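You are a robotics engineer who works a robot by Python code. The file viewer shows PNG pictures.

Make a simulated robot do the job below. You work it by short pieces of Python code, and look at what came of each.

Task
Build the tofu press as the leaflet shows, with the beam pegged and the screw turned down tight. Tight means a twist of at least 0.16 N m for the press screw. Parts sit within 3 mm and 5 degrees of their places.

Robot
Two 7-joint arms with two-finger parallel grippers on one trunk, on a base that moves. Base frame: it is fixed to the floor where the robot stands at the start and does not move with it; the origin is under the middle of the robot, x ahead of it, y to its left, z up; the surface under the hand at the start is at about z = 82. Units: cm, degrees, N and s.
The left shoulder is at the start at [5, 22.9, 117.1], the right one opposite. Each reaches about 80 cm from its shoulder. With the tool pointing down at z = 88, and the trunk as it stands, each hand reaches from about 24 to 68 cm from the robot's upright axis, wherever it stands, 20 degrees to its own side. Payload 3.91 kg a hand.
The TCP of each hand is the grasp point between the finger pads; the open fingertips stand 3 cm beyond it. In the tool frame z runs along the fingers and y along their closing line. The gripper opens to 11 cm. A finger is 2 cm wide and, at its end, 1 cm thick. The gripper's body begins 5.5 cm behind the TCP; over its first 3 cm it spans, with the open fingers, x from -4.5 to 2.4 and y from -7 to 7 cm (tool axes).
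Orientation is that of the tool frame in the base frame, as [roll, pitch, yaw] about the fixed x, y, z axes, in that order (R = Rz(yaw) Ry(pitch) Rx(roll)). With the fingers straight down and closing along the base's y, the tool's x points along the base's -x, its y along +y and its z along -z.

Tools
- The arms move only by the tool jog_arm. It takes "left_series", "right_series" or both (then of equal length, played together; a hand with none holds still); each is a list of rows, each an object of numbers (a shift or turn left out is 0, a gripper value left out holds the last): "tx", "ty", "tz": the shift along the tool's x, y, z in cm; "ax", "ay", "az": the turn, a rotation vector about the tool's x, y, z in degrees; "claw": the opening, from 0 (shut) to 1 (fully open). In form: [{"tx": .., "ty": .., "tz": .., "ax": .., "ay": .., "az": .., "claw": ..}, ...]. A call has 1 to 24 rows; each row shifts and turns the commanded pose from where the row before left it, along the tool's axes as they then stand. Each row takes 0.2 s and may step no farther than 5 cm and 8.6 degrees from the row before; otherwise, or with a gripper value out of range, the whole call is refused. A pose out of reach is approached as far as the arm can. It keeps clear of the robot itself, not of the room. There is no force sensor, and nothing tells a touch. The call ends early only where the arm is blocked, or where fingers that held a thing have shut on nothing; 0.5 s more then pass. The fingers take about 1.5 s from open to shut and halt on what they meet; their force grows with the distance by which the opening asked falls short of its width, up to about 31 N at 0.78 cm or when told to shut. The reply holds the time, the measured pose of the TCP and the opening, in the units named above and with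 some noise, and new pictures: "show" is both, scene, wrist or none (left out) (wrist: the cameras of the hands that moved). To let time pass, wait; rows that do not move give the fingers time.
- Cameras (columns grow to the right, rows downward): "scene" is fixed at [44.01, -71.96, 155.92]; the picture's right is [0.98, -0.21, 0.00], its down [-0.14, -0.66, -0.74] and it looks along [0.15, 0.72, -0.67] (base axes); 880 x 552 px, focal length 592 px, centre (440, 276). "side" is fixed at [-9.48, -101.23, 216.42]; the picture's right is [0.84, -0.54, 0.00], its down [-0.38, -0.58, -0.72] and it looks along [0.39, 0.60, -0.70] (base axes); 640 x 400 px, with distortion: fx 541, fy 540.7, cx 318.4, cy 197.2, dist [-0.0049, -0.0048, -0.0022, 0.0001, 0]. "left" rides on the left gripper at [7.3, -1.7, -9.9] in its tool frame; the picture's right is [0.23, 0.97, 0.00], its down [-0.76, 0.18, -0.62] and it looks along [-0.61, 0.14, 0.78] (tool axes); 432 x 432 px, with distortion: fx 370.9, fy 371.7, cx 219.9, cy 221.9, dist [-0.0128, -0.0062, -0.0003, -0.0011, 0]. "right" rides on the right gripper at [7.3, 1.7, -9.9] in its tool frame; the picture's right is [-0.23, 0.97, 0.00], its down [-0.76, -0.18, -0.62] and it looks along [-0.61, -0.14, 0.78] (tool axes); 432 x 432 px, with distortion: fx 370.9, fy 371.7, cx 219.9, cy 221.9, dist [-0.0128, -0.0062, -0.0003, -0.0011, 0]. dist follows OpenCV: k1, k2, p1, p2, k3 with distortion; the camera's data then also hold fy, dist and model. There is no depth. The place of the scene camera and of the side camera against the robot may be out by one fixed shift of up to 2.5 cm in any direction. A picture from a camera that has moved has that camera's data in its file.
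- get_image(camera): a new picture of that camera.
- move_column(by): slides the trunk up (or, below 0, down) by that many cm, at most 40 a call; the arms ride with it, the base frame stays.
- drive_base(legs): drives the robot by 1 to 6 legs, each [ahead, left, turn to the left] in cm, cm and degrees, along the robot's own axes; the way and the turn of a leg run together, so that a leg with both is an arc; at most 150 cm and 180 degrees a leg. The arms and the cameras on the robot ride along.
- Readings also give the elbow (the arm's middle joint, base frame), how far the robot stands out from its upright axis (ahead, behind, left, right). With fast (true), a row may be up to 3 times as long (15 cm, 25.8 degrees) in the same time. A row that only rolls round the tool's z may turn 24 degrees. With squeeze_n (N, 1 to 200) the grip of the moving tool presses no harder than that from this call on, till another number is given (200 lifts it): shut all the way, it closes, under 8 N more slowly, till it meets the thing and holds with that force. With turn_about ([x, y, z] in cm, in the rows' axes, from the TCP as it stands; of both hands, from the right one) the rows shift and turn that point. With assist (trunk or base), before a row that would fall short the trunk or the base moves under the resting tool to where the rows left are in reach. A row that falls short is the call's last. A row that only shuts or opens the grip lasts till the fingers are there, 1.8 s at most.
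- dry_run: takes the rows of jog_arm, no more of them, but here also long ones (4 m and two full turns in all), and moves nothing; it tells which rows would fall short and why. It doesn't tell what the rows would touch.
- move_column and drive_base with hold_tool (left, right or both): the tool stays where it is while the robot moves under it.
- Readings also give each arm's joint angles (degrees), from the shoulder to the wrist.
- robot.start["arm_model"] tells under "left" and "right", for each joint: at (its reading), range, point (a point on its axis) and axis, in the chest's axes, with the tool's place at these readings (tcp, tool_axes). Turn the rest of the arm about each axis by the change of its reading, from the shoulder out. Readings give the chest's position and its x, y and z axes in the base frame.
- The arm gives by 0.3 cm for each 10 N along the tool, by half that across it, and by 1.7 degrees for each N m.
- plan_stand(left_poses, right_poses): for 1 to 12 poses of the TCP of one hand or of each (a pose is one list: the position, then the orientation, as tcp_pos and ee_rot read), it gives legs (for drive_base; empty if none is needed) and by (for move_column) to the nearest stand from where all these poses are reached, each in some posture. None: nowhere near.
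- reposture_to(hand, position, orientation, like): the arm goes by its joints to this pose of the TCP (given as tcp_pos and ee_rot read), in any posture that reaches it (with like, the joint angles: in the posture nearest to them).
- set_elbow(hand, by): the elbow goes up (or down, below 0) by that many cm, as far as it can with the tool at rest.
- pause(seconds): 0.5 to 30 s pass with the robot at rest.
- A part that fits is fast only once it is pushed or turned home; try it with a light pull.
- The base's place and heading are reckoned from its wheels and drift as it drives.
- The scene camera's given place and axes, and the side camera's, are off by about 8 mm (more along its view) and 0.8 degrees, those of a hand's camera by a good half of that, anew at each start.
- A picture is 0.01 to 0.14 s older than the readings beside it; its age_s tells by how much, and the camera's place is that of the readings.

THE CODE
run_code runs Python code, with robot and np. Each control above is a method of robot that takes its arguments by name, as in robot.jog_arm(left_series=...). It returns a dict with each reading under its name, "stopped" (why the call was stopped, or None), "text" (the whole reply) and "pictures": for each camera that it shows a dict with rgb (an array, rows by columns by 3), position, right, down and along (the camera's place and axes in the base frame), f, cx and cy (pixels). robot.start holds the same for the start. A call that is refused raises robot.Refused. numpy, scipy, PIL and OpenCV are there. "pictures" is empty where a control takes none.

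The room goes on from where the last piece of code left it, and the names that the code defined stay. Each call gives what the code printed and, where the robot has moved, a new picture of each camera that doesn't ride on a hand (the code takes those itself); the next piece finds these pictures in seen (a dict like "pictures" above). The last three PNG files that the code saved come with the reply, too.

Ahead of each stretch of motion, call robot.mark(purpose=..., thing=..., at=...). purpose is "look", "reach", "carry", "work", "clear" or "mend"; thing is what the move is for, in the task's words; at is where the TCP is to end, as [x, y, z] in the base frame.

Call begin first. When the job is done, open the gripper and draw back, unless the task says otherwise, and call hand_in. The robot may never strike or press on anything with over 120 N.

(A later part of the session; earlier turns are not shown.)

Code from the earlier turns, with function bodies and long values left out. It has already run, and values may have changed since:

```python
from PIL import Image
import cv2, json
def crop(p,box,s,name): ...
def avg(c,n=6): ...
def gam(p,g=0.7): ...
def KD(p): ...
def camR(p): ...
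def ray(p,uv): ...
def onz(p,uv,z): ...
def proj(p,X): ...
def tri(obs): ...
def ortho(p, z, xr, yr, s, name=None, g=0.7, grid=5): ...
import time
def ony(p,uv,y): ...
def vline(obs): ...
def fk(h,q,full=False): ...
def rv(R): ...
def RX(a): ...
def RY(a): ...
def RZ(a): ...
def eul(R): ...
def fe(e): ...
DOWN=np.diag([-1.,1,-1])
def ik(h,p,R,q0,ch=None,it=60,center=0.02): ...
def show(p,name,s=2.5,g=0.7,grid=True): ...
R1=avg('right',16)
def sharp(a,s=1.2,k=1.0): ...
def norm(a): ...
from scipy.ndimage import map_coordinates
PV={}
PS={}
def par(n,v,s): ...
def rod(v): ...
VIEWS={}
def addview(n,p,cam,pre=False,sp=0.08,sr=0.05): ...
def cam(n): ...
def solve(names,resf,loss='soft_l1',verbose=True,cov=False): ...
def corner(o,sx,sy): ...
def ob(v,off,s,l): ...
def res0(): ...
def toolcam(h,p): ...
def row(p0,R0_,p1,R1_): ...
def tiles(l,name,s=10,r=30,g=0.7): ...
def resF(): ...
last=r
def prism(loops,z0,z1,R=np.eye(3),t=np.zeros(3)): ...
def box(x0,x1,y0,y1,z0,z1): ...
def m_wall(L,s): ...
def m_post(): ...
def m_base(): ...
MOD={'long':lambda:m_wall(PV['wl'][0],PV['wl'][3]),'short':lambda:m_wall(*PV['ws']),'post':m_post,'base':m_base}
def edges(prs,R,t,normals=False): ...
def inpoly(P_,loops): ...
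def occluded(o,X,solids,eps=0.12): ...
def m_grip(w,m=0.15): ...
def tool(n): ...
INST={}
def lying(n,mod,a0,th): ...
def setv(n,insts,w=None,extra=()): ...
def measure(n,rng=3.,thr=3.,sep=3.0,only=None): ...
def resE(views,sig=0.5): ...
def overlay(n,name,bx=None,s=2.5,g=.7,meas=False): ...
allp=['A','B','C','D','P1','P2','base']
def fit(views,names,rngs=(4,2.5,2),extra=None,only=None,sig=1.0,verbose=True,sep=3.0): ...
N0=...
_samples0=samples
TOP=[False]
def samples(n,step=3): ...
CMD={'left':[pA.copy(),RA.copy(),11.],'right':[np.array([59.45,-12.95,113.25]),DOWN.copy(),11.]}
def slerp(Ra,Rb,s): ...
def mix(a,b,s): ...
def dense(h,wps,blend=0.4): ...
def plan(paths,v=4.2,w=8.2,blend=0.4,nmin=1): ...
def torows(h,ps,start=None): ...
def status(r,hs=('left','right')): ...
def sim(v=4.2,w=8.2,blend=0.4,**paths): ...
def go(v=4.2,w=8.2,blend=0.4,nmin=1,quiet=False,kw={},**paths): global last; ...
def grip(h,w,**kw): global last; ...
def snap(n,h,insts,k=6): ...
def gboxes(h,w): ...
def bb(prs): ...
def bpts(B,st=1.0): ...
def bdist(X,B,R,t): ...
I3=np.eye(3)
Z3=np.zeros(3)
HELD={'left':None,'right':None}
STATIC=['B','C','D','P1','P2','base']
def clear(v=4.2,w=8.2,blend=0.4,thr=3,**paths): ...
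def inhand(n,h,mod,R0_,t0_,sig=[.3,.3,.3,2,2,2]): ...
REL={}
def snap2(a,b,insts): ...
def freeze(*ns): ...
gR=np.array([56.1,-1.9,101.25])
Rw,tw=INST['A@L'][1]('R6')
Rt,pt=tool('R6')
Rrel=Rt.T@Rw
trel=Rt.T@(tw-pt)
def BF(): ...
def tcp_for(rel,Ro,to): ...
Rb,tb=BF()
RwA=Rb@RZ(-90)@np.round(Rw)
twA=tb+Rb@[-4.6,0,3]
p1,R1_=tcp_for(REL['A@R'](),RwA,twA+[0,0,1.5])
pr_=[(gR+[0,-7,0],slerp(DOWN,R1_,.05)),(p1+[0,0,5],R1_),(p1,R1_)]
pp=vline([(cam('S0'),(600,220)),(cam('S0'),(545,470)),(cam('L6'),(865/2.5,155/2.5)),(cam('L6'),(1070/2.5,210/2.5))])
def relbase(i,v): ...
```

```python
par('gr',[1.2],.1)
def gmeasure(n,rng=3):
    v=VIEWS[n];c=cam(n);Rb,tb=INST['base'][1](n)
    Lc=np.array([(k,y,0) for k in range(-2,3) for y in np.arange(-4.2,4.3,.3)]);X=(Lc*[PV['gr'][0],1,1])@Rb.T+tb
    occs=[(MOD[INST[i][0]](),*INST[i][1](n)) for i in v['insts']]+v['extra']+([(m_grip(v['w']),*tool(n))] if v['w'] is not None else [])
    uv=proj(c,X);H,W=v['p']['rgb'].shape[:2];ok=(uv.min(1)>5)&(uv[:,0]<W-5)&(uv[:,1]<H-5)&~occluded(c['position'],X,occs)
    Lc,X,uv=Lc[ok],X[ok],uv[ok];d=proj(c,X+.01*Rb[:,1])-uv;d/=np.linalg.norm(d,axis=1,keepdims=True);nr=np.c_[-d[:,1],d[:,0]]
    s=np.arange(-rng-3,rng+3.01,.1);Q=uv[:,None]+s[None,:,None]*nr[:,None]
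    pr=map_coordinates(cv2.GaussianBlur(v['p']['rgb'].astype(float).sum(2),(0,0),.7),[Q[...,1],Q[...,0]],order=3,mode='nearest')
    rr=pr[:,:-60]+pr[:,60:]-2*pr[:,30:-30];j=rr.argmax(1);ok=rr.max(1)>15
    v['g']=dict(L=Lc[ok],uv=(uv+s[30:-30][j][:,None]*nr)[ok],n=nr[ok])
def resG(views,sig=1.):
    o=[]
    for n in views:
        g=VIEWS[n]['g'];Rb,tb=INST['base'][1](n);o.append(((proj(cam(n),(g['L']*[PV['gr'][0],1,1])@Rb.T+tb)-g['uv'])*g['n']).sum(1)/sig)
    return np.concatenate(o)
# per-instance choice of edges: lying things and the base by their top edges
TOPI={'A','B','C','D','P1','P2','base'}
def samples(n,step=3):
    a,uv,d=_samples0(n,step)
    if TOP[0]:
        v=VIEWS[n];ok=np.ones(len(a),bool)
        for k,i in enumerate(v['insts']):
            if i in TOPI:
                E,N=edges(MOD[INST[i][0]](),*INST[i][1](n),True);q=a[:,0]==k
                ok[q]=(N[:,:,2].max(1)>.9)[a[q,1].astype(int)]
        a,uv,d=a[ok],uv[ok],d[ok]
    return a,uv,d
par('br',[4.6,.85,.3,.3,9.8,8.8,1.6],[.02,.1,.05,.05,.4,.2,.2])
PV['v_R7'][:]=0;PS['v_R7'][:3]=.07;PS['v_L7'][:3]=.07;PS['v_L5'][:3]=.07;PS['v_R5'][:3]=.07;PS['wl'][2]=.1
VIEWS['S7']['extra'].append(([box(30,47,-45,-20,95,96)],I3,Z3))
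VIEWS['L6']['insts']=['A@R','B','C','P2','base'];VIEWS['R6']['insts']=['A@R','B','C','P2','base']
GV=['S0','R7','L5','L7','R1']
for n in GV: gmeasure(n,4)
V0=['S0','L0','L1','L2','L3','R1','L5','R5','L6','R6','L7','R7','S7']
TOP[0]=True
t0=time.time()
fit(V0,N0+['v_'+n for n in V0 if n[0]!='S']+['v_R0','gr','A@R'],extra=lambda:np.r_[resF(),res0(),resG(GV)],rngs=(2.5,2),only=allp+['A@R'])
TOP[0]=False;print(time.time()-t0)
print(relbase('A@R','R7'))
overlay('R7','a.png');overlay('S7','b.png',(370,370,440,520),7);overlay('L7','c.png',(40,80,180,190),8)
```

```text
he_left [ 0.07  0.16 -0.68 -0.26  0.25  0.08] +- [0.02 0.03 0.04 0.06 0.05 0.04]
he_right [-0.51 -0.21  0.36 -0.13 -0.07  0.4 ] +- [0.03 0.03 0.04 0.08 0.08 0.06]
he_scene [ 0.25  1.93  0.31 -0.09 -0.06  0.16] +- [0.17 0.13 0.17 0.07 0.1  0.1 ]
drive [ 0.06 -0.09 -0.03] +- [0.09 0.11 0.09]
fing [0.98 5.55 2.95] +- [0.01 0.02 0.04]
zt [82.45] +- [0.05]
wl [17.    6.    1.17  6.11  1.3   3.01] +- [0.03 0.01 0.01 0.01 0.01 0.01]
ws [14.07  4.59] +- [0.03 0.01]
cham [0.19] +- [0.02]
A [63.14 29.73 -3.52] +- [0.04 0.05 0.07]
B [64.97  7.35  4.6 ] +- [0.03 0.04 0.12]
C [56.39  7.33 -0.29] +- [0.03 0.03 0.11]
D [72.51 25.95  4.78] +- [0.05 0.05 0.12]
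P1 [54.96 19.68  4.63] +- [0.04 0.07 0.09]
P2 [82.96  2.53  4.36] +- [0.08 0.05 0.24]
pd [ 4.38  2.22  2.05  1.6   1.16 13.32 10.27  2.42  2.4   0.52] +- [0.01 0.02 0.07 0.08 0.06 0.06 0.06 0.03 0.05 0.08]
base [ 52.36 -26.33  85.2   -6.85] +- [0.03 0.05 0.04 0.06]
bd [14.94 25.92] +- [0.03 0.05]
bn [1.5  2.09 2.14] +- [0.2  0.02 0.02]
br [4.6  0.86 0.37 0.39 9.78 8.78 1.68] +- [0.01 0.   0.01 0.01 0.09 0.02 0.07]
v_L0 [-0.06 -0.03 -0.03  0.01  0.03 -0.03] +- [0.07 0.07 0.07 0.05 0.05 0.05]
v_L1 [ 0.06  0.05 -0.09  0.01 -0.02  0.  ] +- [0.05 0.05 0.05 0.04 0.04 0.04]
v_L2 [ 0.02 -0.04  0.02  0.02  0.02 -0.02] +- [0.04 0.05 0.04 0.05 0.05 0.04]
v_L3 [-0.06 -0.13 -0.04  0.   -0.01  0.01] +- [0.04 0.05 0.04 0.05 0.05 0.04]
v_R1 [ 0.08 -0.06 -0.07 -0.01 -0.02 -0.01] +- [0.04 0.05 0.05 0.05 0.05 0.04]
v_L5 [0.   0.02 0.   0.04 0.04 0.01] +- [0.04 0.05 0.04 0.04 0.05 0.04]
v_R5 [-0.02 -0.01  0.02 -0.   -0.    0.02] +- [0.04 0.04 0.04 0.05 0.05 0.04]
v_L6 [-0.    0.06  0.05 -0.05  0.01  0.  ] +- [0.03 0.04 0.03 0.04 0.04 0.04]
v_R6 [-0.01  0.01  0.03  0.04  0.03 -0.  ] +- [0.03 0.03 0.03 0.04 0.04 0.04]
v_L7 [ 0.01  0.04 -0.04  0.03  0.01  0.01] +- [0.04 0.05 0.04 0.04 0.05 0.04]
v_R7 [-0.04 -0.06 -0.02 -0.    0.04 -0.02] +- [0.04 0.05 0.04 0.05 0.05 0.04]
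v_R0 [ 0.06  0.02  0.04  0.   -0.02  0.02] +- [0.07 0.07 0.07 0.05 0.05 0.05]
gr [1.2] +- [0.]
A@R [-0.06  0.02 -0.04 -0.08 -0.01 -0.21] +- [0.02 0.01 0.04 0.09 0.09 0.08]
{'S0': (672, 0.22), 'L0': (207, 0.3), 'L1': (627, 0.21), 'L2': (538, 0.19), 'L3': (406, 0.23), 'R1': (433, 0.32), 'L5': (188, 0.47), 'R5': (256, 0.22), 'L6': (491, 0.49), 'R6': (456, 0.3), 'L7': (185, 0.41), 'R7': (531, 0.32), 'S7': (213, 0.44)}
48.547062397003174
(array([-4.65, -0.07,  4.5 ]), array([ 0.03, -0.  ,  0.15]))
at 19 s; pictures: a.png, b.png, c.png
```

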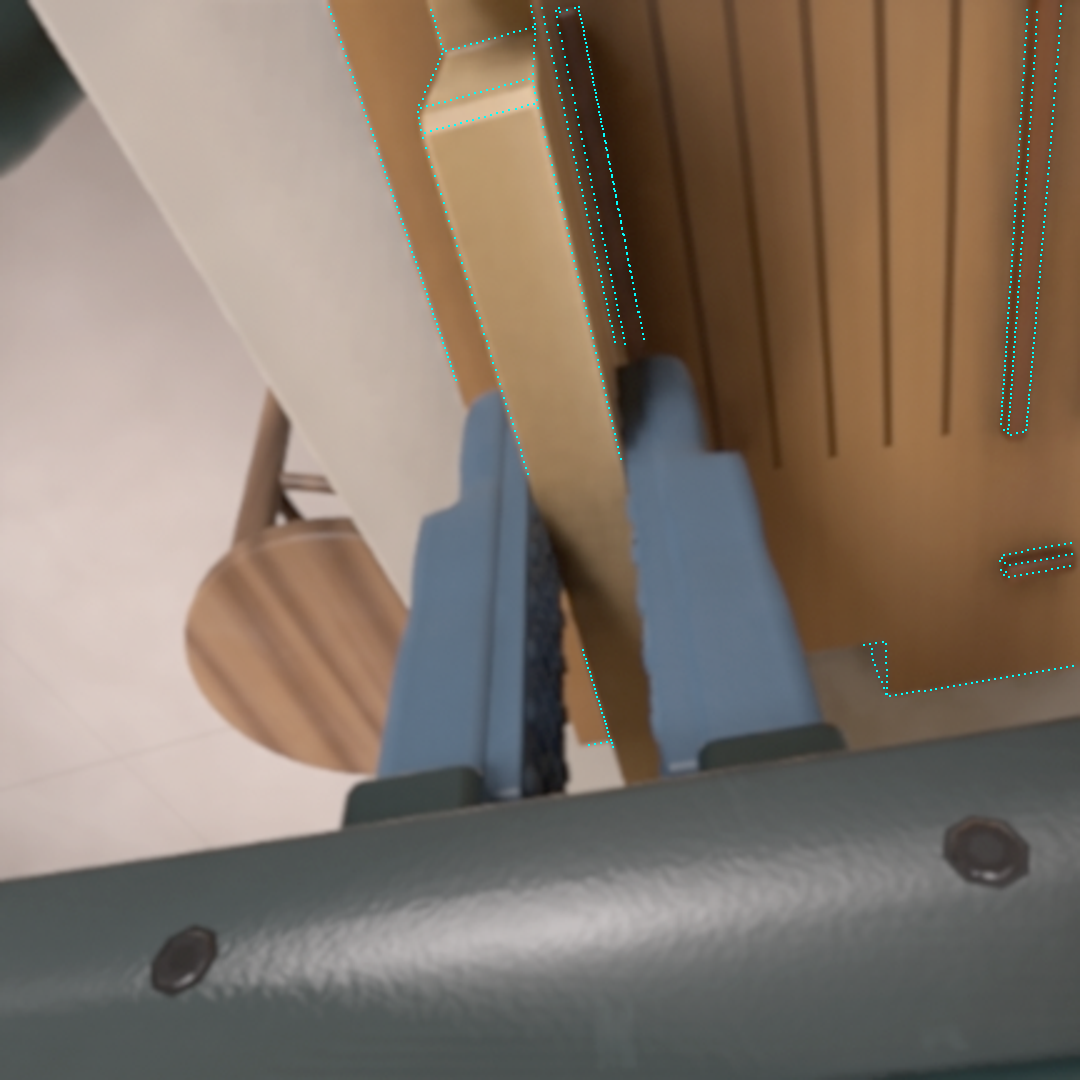

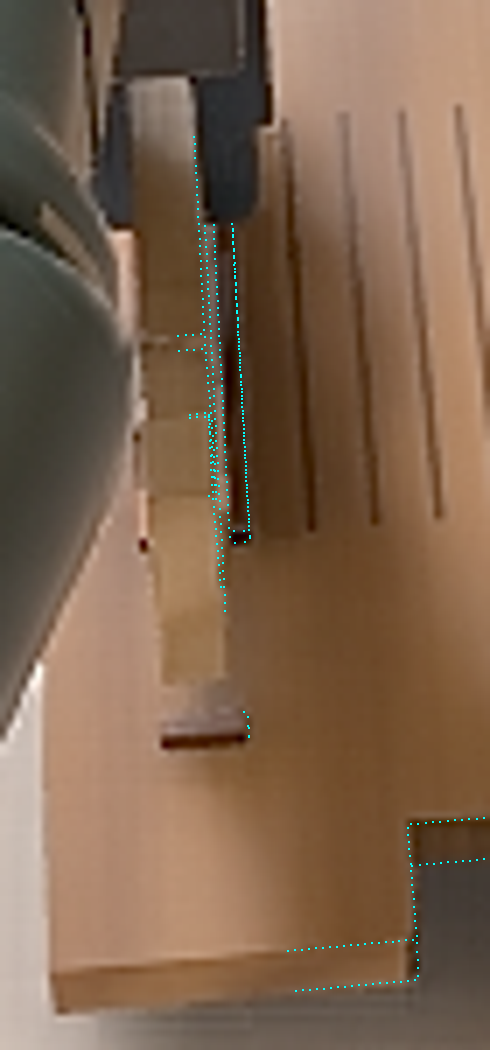

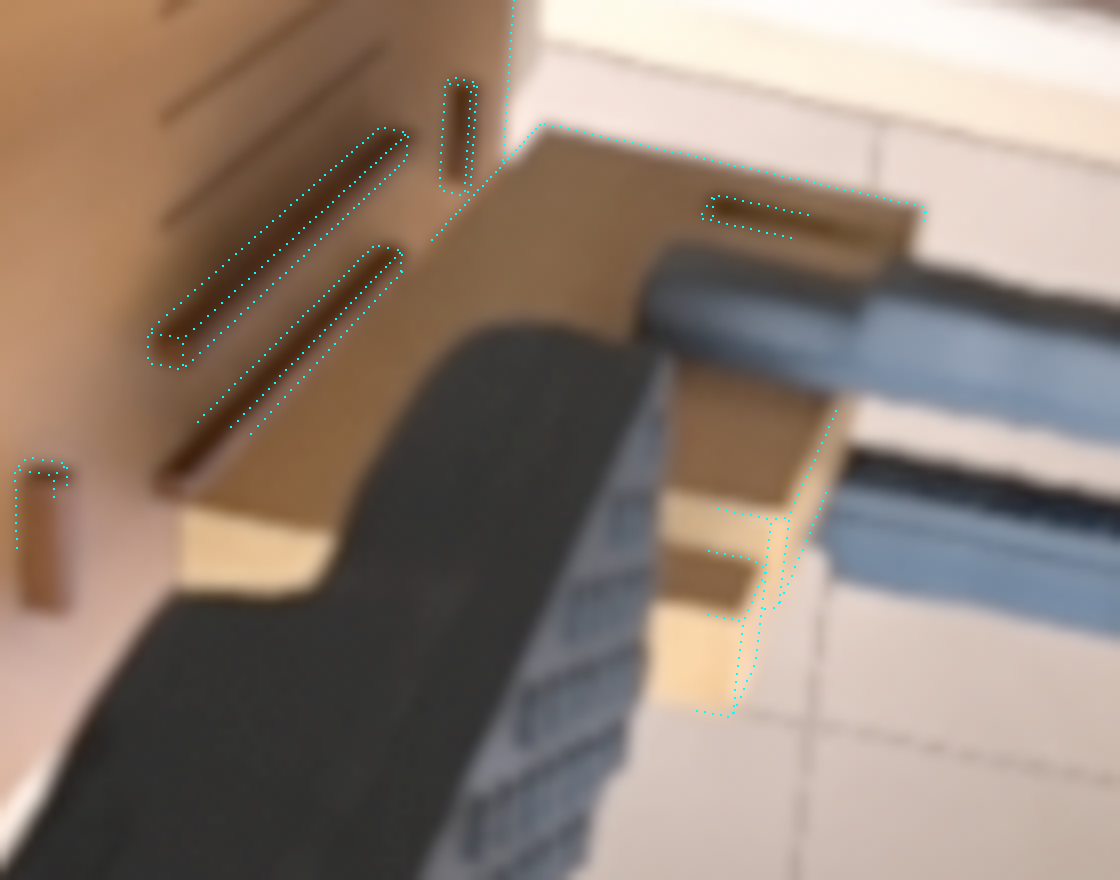

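```python
Rb,tb=BF()
p2=CMD['right'][0]+Rb@[0.05,0.06,0];R2=RZ(-0.1)@CMD['right'][1]
robot.mark(purpose='carry',thing='first long wall',at=(p2-[0,0,1.58]).tolist())
go(right=[(p2-[0,0,.5],R2),(p2-[0,0,1.58],R2)],v=0.45)
snap2('L8','R8',['A@R','base'])
def loc(n,rng=4,only=['base'],verbose=True):
    PS['v_'+n][:3]=.15
    gmeasure(n,rng);TOP[0]=True;fit([n],['v_'+n],rngs=(rng,2),only=only,extra=lambda:resG([n]),verbose=verbose);TOP[0]=False
loc('R8');print(relbase('A@R','R8'))
overlay('R8','a.png');overlay('L8','c.png',(20,80,160,190),8)
```

```text
right p [ 47.88 -25.86  91.92] err [ 0.01 -0.03  0.63] fk err [0.04 0.02 0.49] rot err [0.13 0.29 0.2 ] w 1.13 
   q [87.1, 67.0, -102.8, 139.7, -102.3, 80.8, -9.5] elbow [38.08, -53.85, 115.82]
t 20.3 chest [18.98, -2.98, 117.26] stopped None
v_R8 [-0.08 -0.04  0.06  0.    0.01  0.  ] +- [0.02 0.04 0.01 0.05 0.05 0.04]
{'R8': (243, 0.21)}
(array([-4.59, -0.  ,  3.5 ]), array([0.17, 0.23, 0.35]))
at 20 s; pictures: scene, side, a.png, c.png
```

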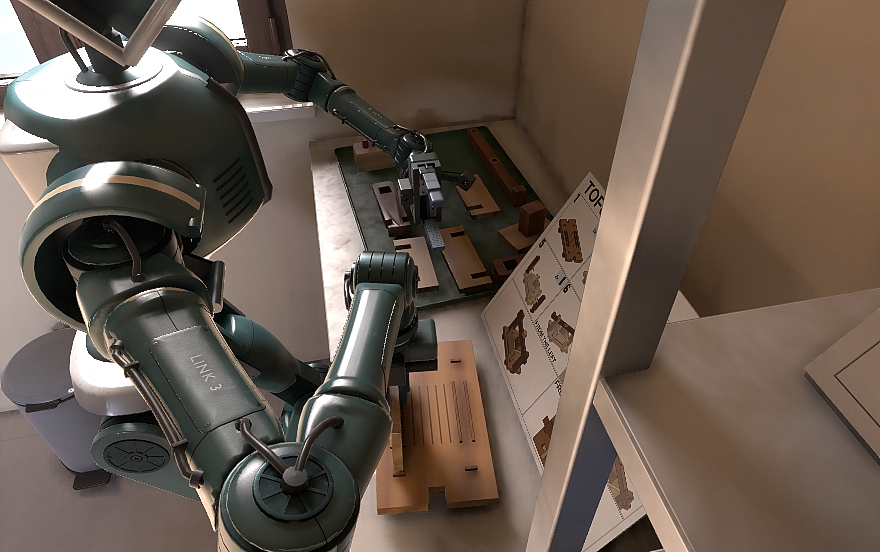

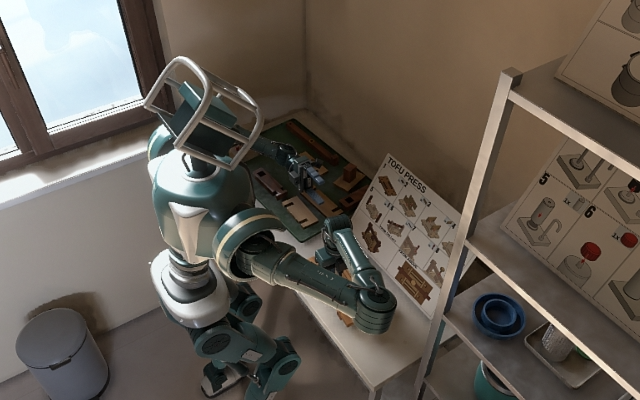

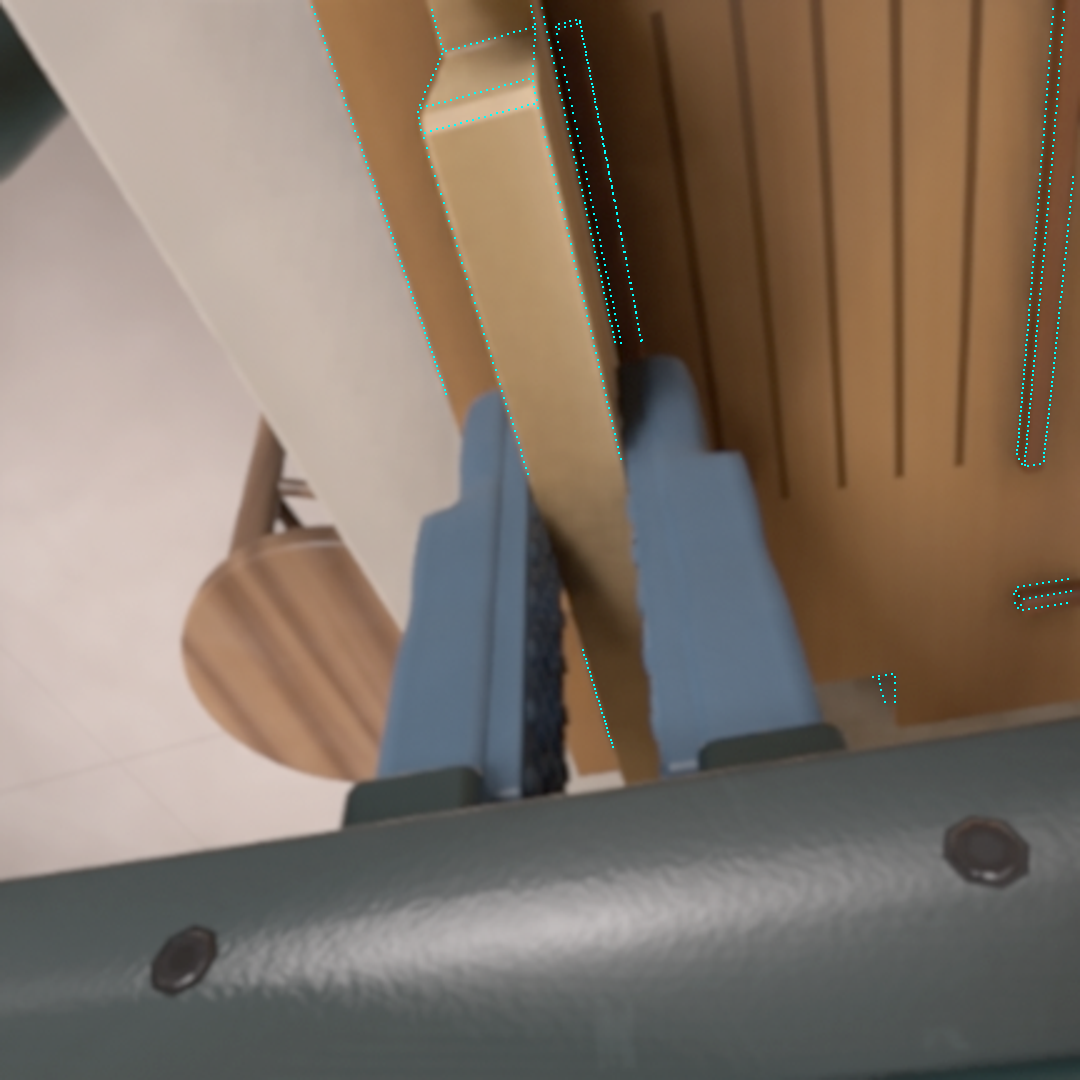

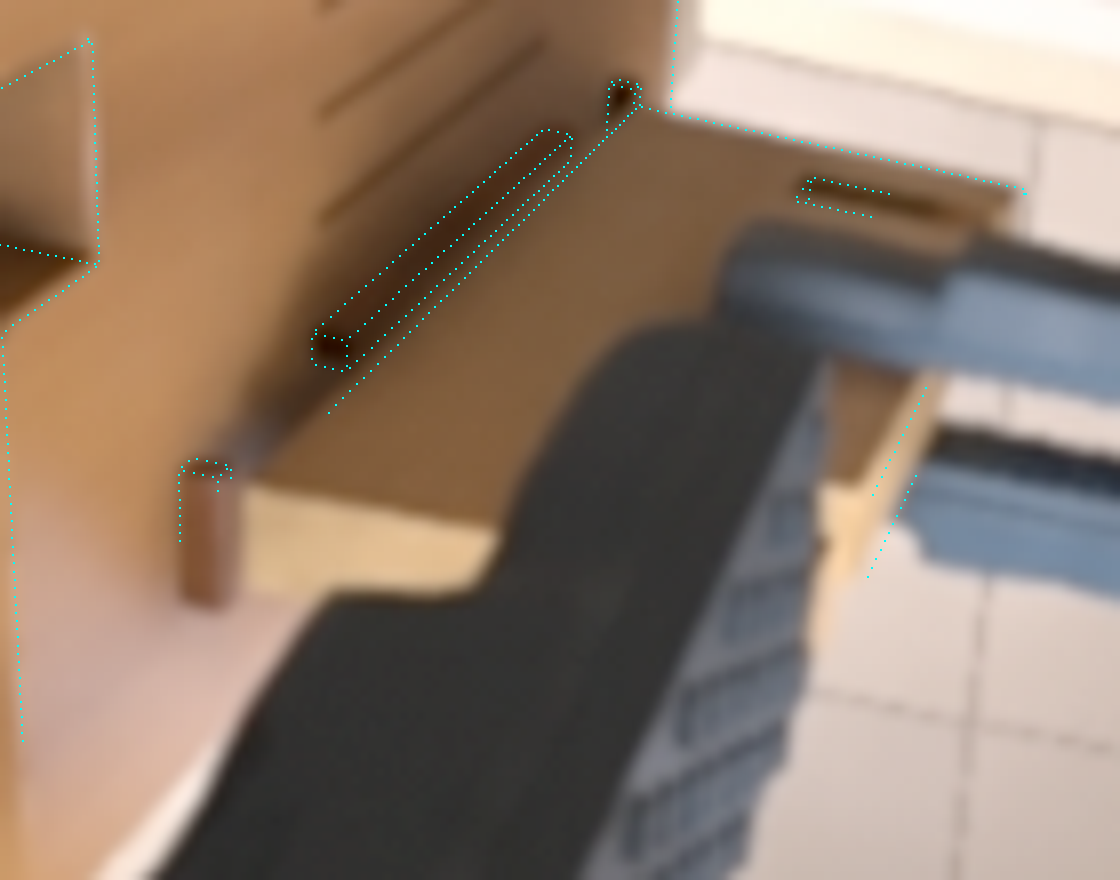

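```python
snap('S8','scene',['A@R','base'],12);VIEWS['S8']['other']=lambda:tool('R8');VIEWS['S8']['extra']=[(m_grip(1.1),*tool('R8'))]
def pair(n,name,bx,s,g=.7,vert=False):
    overlay(n,name,bx,s,g);a=np.array(Image.open(name))
    im=Image.fromarray(norm(gam(VIEWS[n]['p'],g)[bx[1]:bx[3],bx[0]:bx[2]])).resize(a.shape[1::-1],Image.BICUBIC)
    Image.fromarray((np.vstack if vert else np.hstack)([a,np.array(im)])).save(name)
pair('S8','a.png',(380,400,420,485),13)
VIEWS['L8']['w']=None;pair('L8','b.png',(30,110,80,170),14);VIEWS['L8']['w']=7.6
pair('R8','c.png',(200,0,270,150),7,.5)
print(last['text'])
```

```text
t: 20.3
left_tcp_pos: [58.95, 0.87, 98.13]
left_ee_rot: [90.1, -0.2, 0.1]
left_width: 7.61
left_joint angles: [52.6, 51.7, -78.8, 106.5, -11.8, 36.2, -19.1]
left_elbow: [40.92, 42.83, 104.94]
right_tcp_pos: [47.88, -25.86, 91.92]
right_ee_rot: [-179.7, -0.1, 83.3]
right_width: 1.13
right_joint angles: [87.1, 67.0, -102.8, 139.7, -102.3, 80.8, -9.5]
right_elbow: [38.08, -53.85, 115.82]
right joints allow a turn about the tool's z of: [180.0, -160.0]
trunk travel left (down, up): [-39.1, 11.2]
robot x, y, heading: [18.81, -3.48, -0.1]
stands out: [49.9, 29.5, 52.7, 56.6]
chest position: [18.98, -2.98, 117.26]
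chest axes: [[1.0, -0.0007, 0.001], [0.0007, 1.0, -0.0003], [-0.001, 0.0003, 1.0]]
at 20 s; pictures: a.png, b.png, c.png
```

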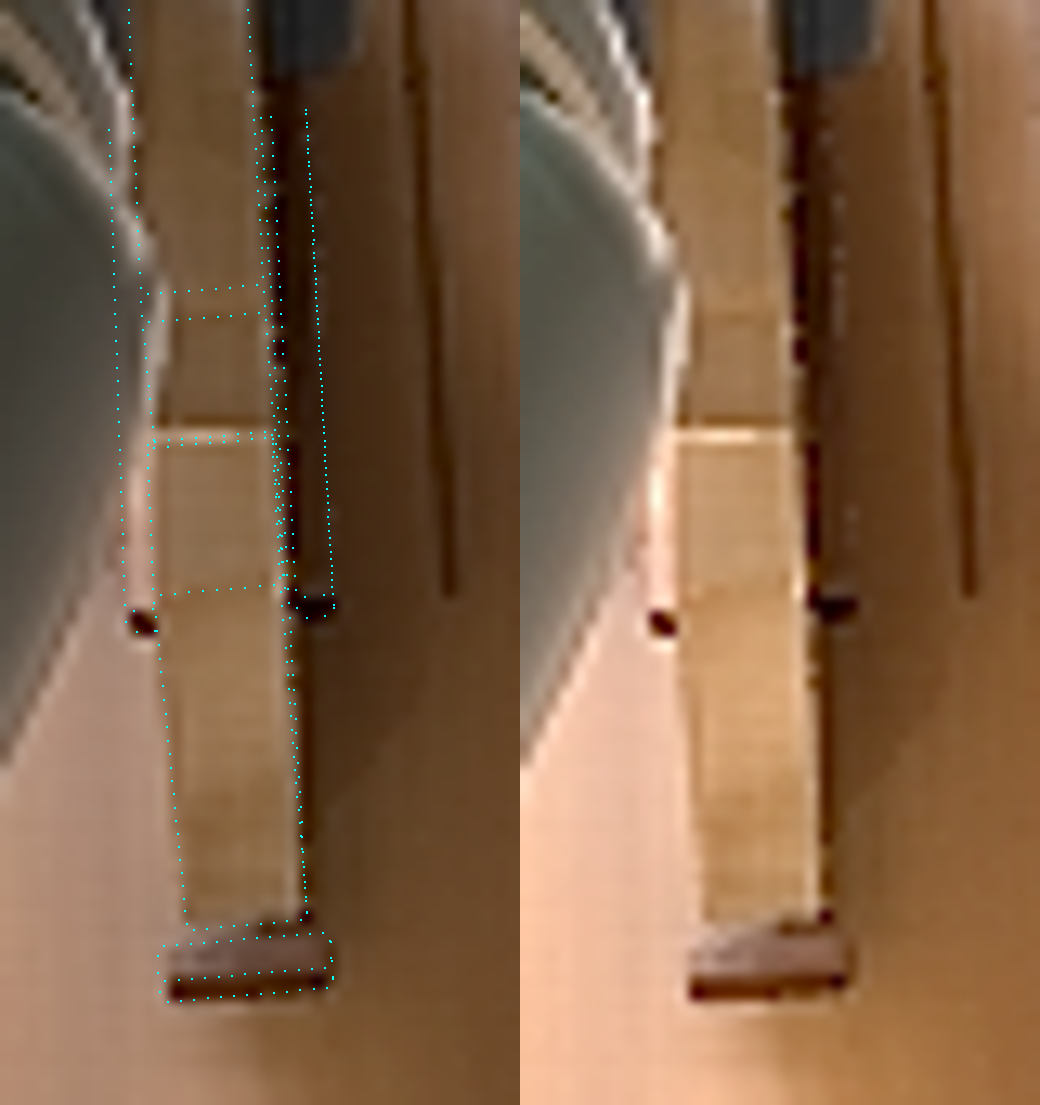

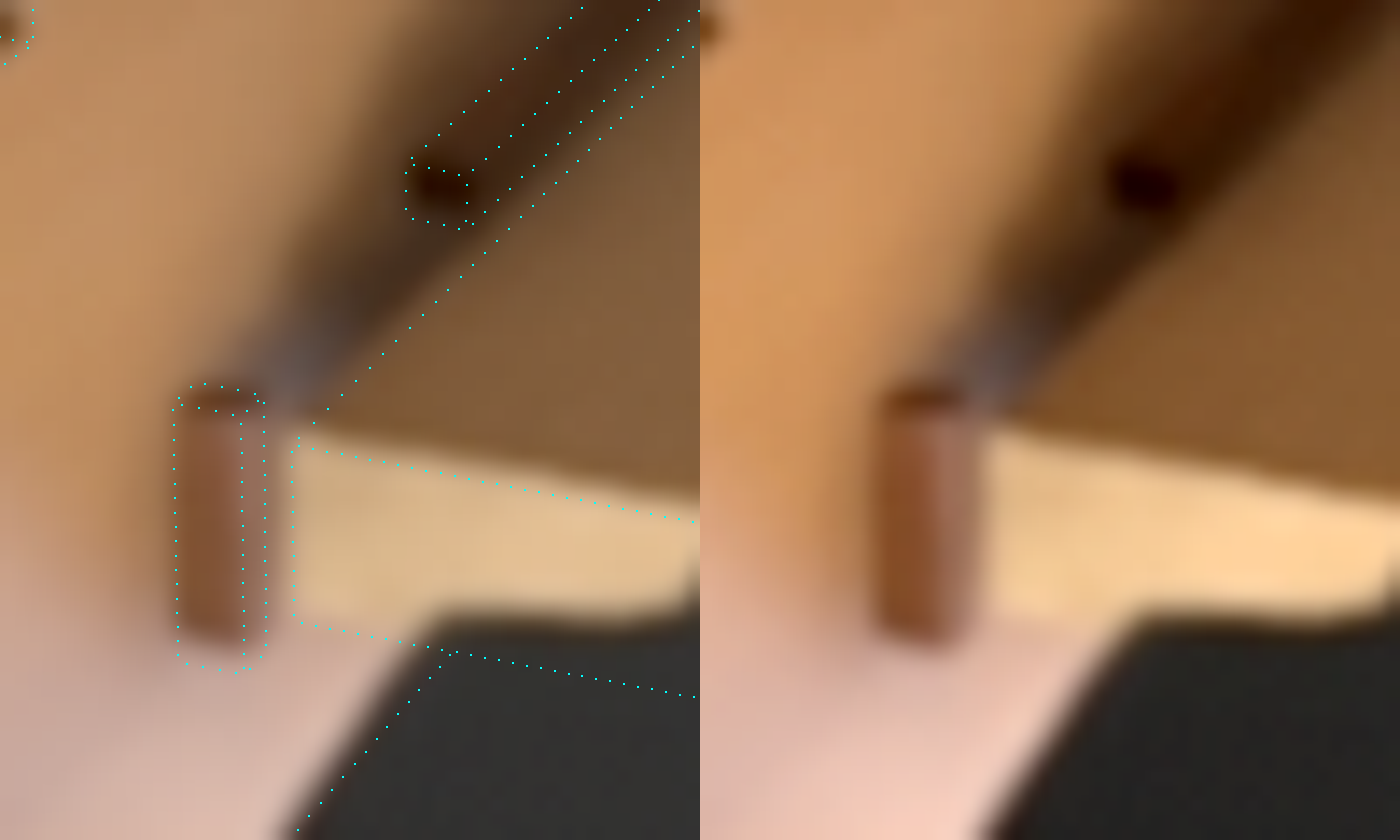

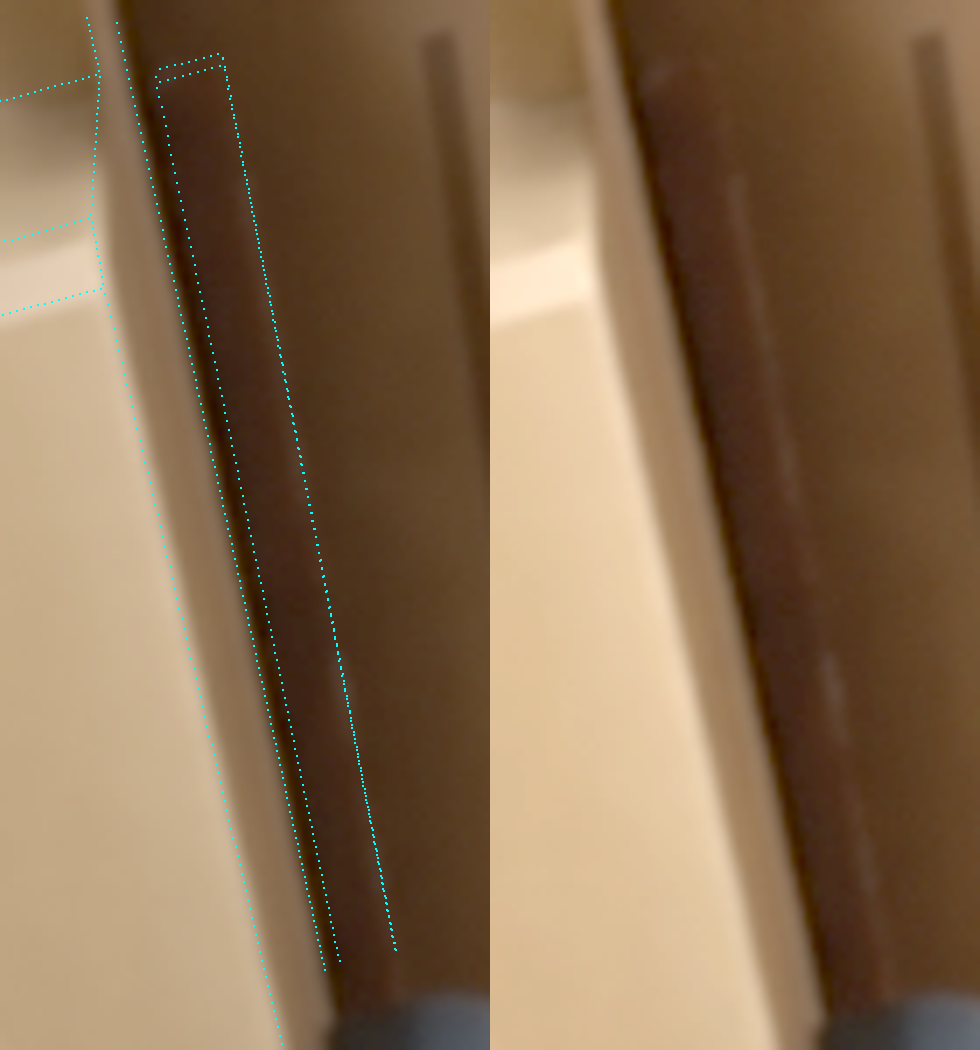

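```python
last=robot.pause(seconds=0.5);status(last);print(last['chest axes'])
```

```text
left p [59.    0.91 98.2 ] err [0.01 0.08 0.2 ] fk err [-0.04  0.13  0.13] rot err [ 0.1 -0.1  0.1] w 7.61 
   q [52.7, 51.7, -78.8, 106.5, -11.8, 36.2, -19.0] elbow [40.8, 43.33, 104.63]
right p [ 47.88 -25.91  91.4 ] err [ 0.01 -0.08  0.11] fk err [ 0.02 -0.01  0.08] rot err [0.23 0.27 0.  ] w 1.13 
   q [86.6, 66.9, -103.3, 139.6, -103.3, 80.4, -9.2] elbow [38.02, -53.83, 115.64]
t 20.8 chest [18.97, -3.06, 117.17] stopped None
[[1.0, -0.0005, 0.0001], [0.0005, 1.0, 0.0], [-0.0001, 0.0, 1.0]]
at 21 s; pictures: scene, side
```

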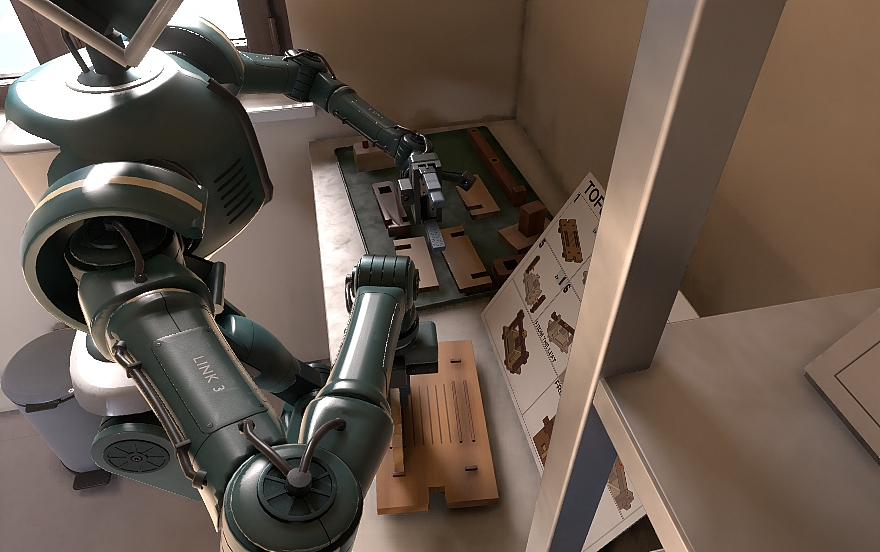

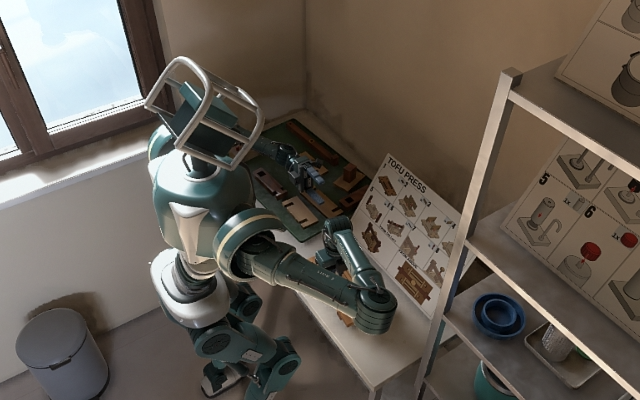

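```python
snap('R9','right',['A@R','base']);loc('R9');rb=relbase('A@R','R9');print(rb)
def go(v=4.2,w=8.2,blend=0.4,nmin=1,quiet=False,kw={},settle=0,**paths):
    global last
    ps,n=plan(paths,v,w,blend,nmin)
    for h in ps: ps[h]+=[ps[h][-1]]*settle
    n+=settle
    k=int(np.ceil(n/24));cut=np.linspace(0,n,k+1).round().astype(int)
    for a,b in zip(cut,cut[1:]):
        r=robot.jog_arm(**{h+'_series':torows(h,ps[h][a:b]) for h in ps},**kw);last=r
        for h in ps: CMD[h]=list(ps[h][b-1])
        if r['stopped'] or any(np.linalg.norm(np.array(r[h+'_tcp_pos'])-CMD[h][0])>1.5 for h in ps):
            print(r['text']);raise RuntimeError('stopped: %s'%r['stopped'])
    if not quiet: status(r,list(ps))
    return r
def onbase(n,mod,R0_,t0_,sig=[.1,.1,.1,.5,.5,.5]):
    par(n,np.zeros(6),sig);t0_=np.array(t0_,float)
    def f(v):
        Rb,tb=INST['base'][1](v);return Rb@rod(PV[n][3:])@R0_,tb+Rb@(t0_+PV[n][:3])
    INST[n]=(mod,f)
assert abs(rb[0][2]-3)<.12
onbase('A@b','long',np.round(Rb.T@RwA),[-4.6,0,3])
robot.mark(purpose='clear',thing='first long wall',at=(CMD['right'][0]+[0,0,7]).tolist())
grip('right',3.5);HELD['right']=None
go(right=[(CMD['right'][0]+[0,0,7],)])
STATIC[:]=['B','C','D','P1','P2','base','A@b']
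RB=RZ(90+PV['B'][2])@DOWN;gB=np.r_[PV['B'][:2],85.6]+2.9*RB[:,0]
pl=[(gB+[0,0,6],RB,7.4)]
clear(left=pl);sim(left=pl)
```

```text
v_R9 [-0.   -0.    0.04  0.01  0.02  0.02] +- [0.02 0.03 0.01 0.05 0.05 0.04]
{'R9': (255, 0.25)}
(array([-4.51, -0.02,  3.01]), array([0.09, 0.05, 0.22]))
right p [ 47.79 -25.87  91.31] err [-0.08 -0.04  0.02] fk err [ 0.03 -0.   -0.05] rot err [0.22 0.17 0.  ] w 3.51 
   q [86.4, 66.9, -103.4, 139.6, -103.7, 80.2, -9.1] elbow [38.02, -53.83, 115.64]
t 21.6 chest [18.97, -3.07, 117.19] stopped None
right p [ 47.83 -25.93  98.53] err [-0.04 -0.1   0.24] fk err [-0.1  -0.    0.05] rot err [0.21 0.08 0.1 ] w 3.51 
   q [94.9, 68.4, -94.6, 141.8, -88.8, 88.4, -9.9] elbow [37.34, -53.87, 118.09]
t 22.9 chest [18.97, -3.06, 117.19] stopped None
clearance {}
rows 16
left end [  95.   24. -109.   94.  -86.   73.  -16.] min [  56.   24. -109.   91.  -86.   38.  -18.] max [ 95.  51. -81. 105. -15.  73. -13.] err 0.0 elbow [ 53.1   30.59 119.22]
every row is in reach
at 23 s; pictures: scene, side
```

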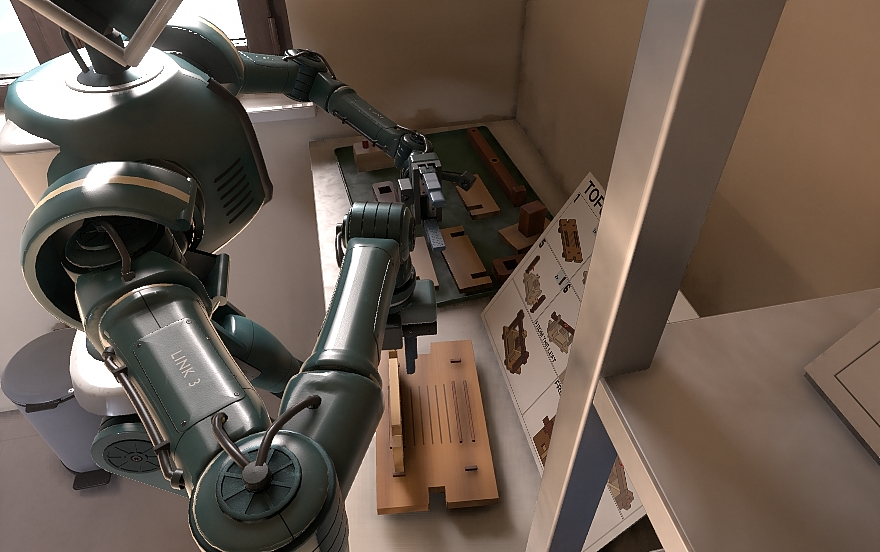

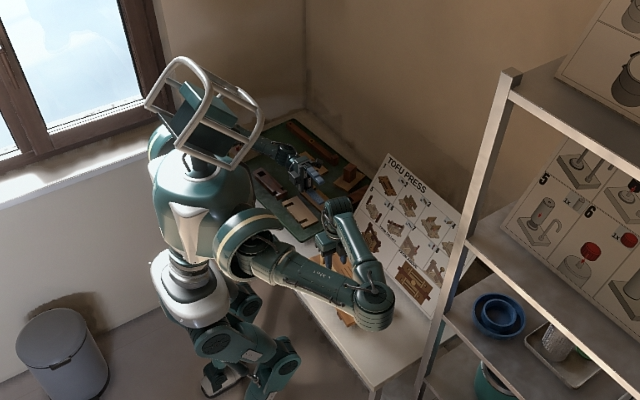

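```python
snap('R10','right',['A@b','base']);loc('R10');fit(['R10'],['A@b'],only=['A@b'],rngs=(3,2));overlay('R10','a.png')
gB=np.r_[PV['B'][:2],85.6]-2.9*RB[:,0]
pl=[(gB+[0,0,7],RB,7.2),(gB,RB,7.2)]
clear(left=pl)
```

```text
v_R10 [ 0.02  0.08  0.03 -0.04 -0.04  0.07] +- [0.02 0.03 0.02 0.05 0.05 0.03]
{'R10': (472, 0.35)}
A@b [ 0.06  0.07  0.15  0.95 -0.2   0.  ] +- [0.01 0.03 0.05 0.32 0.19 0.08]
{'R10': (199, 0.49)}
clearance {('left', 'tray'): (0.15, '33/33'), ('left', 'B'): (0.6, '32/33'), ('left', 'C'): (0.66, '33/33')}
at 23 s; pictures: a.png
```

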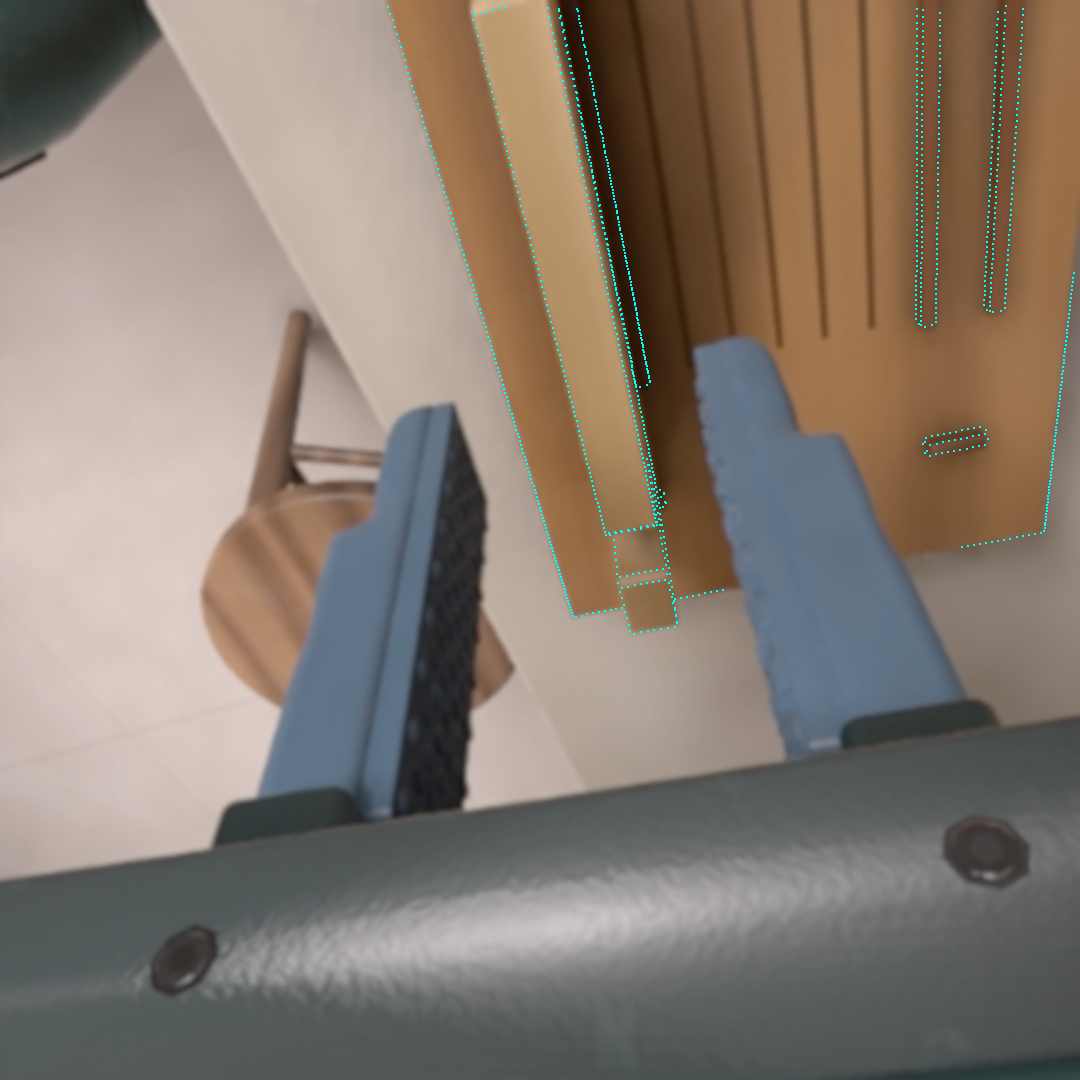

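```python
snap('L10','left',['A@b','base']);loc('L10');snap('S10','scene',['A@b','base']);VIEWS['S10']['extra']=[(m_grip(3.5),*tool('R10'))]
PV['A@b'][:]=0
fit(['R10','L10','S10'],['A@b'],only=['A@b'],rngs=(3,2))
pair('L10','b.png',(30,80,140,180),6)
assert PV['A@b'][2]<.2
robot.mark(purpose='reach',thing='second long wall',at=gB.tolist())
go(left=[(gB+[0,0,8],RB,7.2),(gB+[0,0,2.5],RB,7.2)],settle=1)
snap('L11','left',['B','C','D','P1','P2']);overlay('L11','a.png')
```

```text
v_L10 [-0.04  0.07  0.02 -0.03  0.03 -0.01] +- [0.04 0.07 0.04 0.04 0.05 0.05]
{'L10': (133, 0.49)}
A@b [ 0.06  0.01  0.03  0.31 -0.22  0.09] +- [0.01 0.02 0.03 0.21 0.17 0.07]
{'R10': (199, 0.62), 'L10': (51, 0.37), 'S10': (37, 0.32)}
left p [64.67 10.24 87.96] err [-0.07 -0.   -0.14] fk err [-0.02  0.02 -0.12] rot err [ 0.11 -0.09 -0.  ] w 7.29 
   q [93.4, 32.2, -113.0, 98.2, -90.3, 68.6, -19.8] elbow [51.38, 34.83, 118.14]
t 26.6 chest [18.96, -3.07, 117.14] stopped None
at 27 s; pictures: scene, side, b.png, a.png
```

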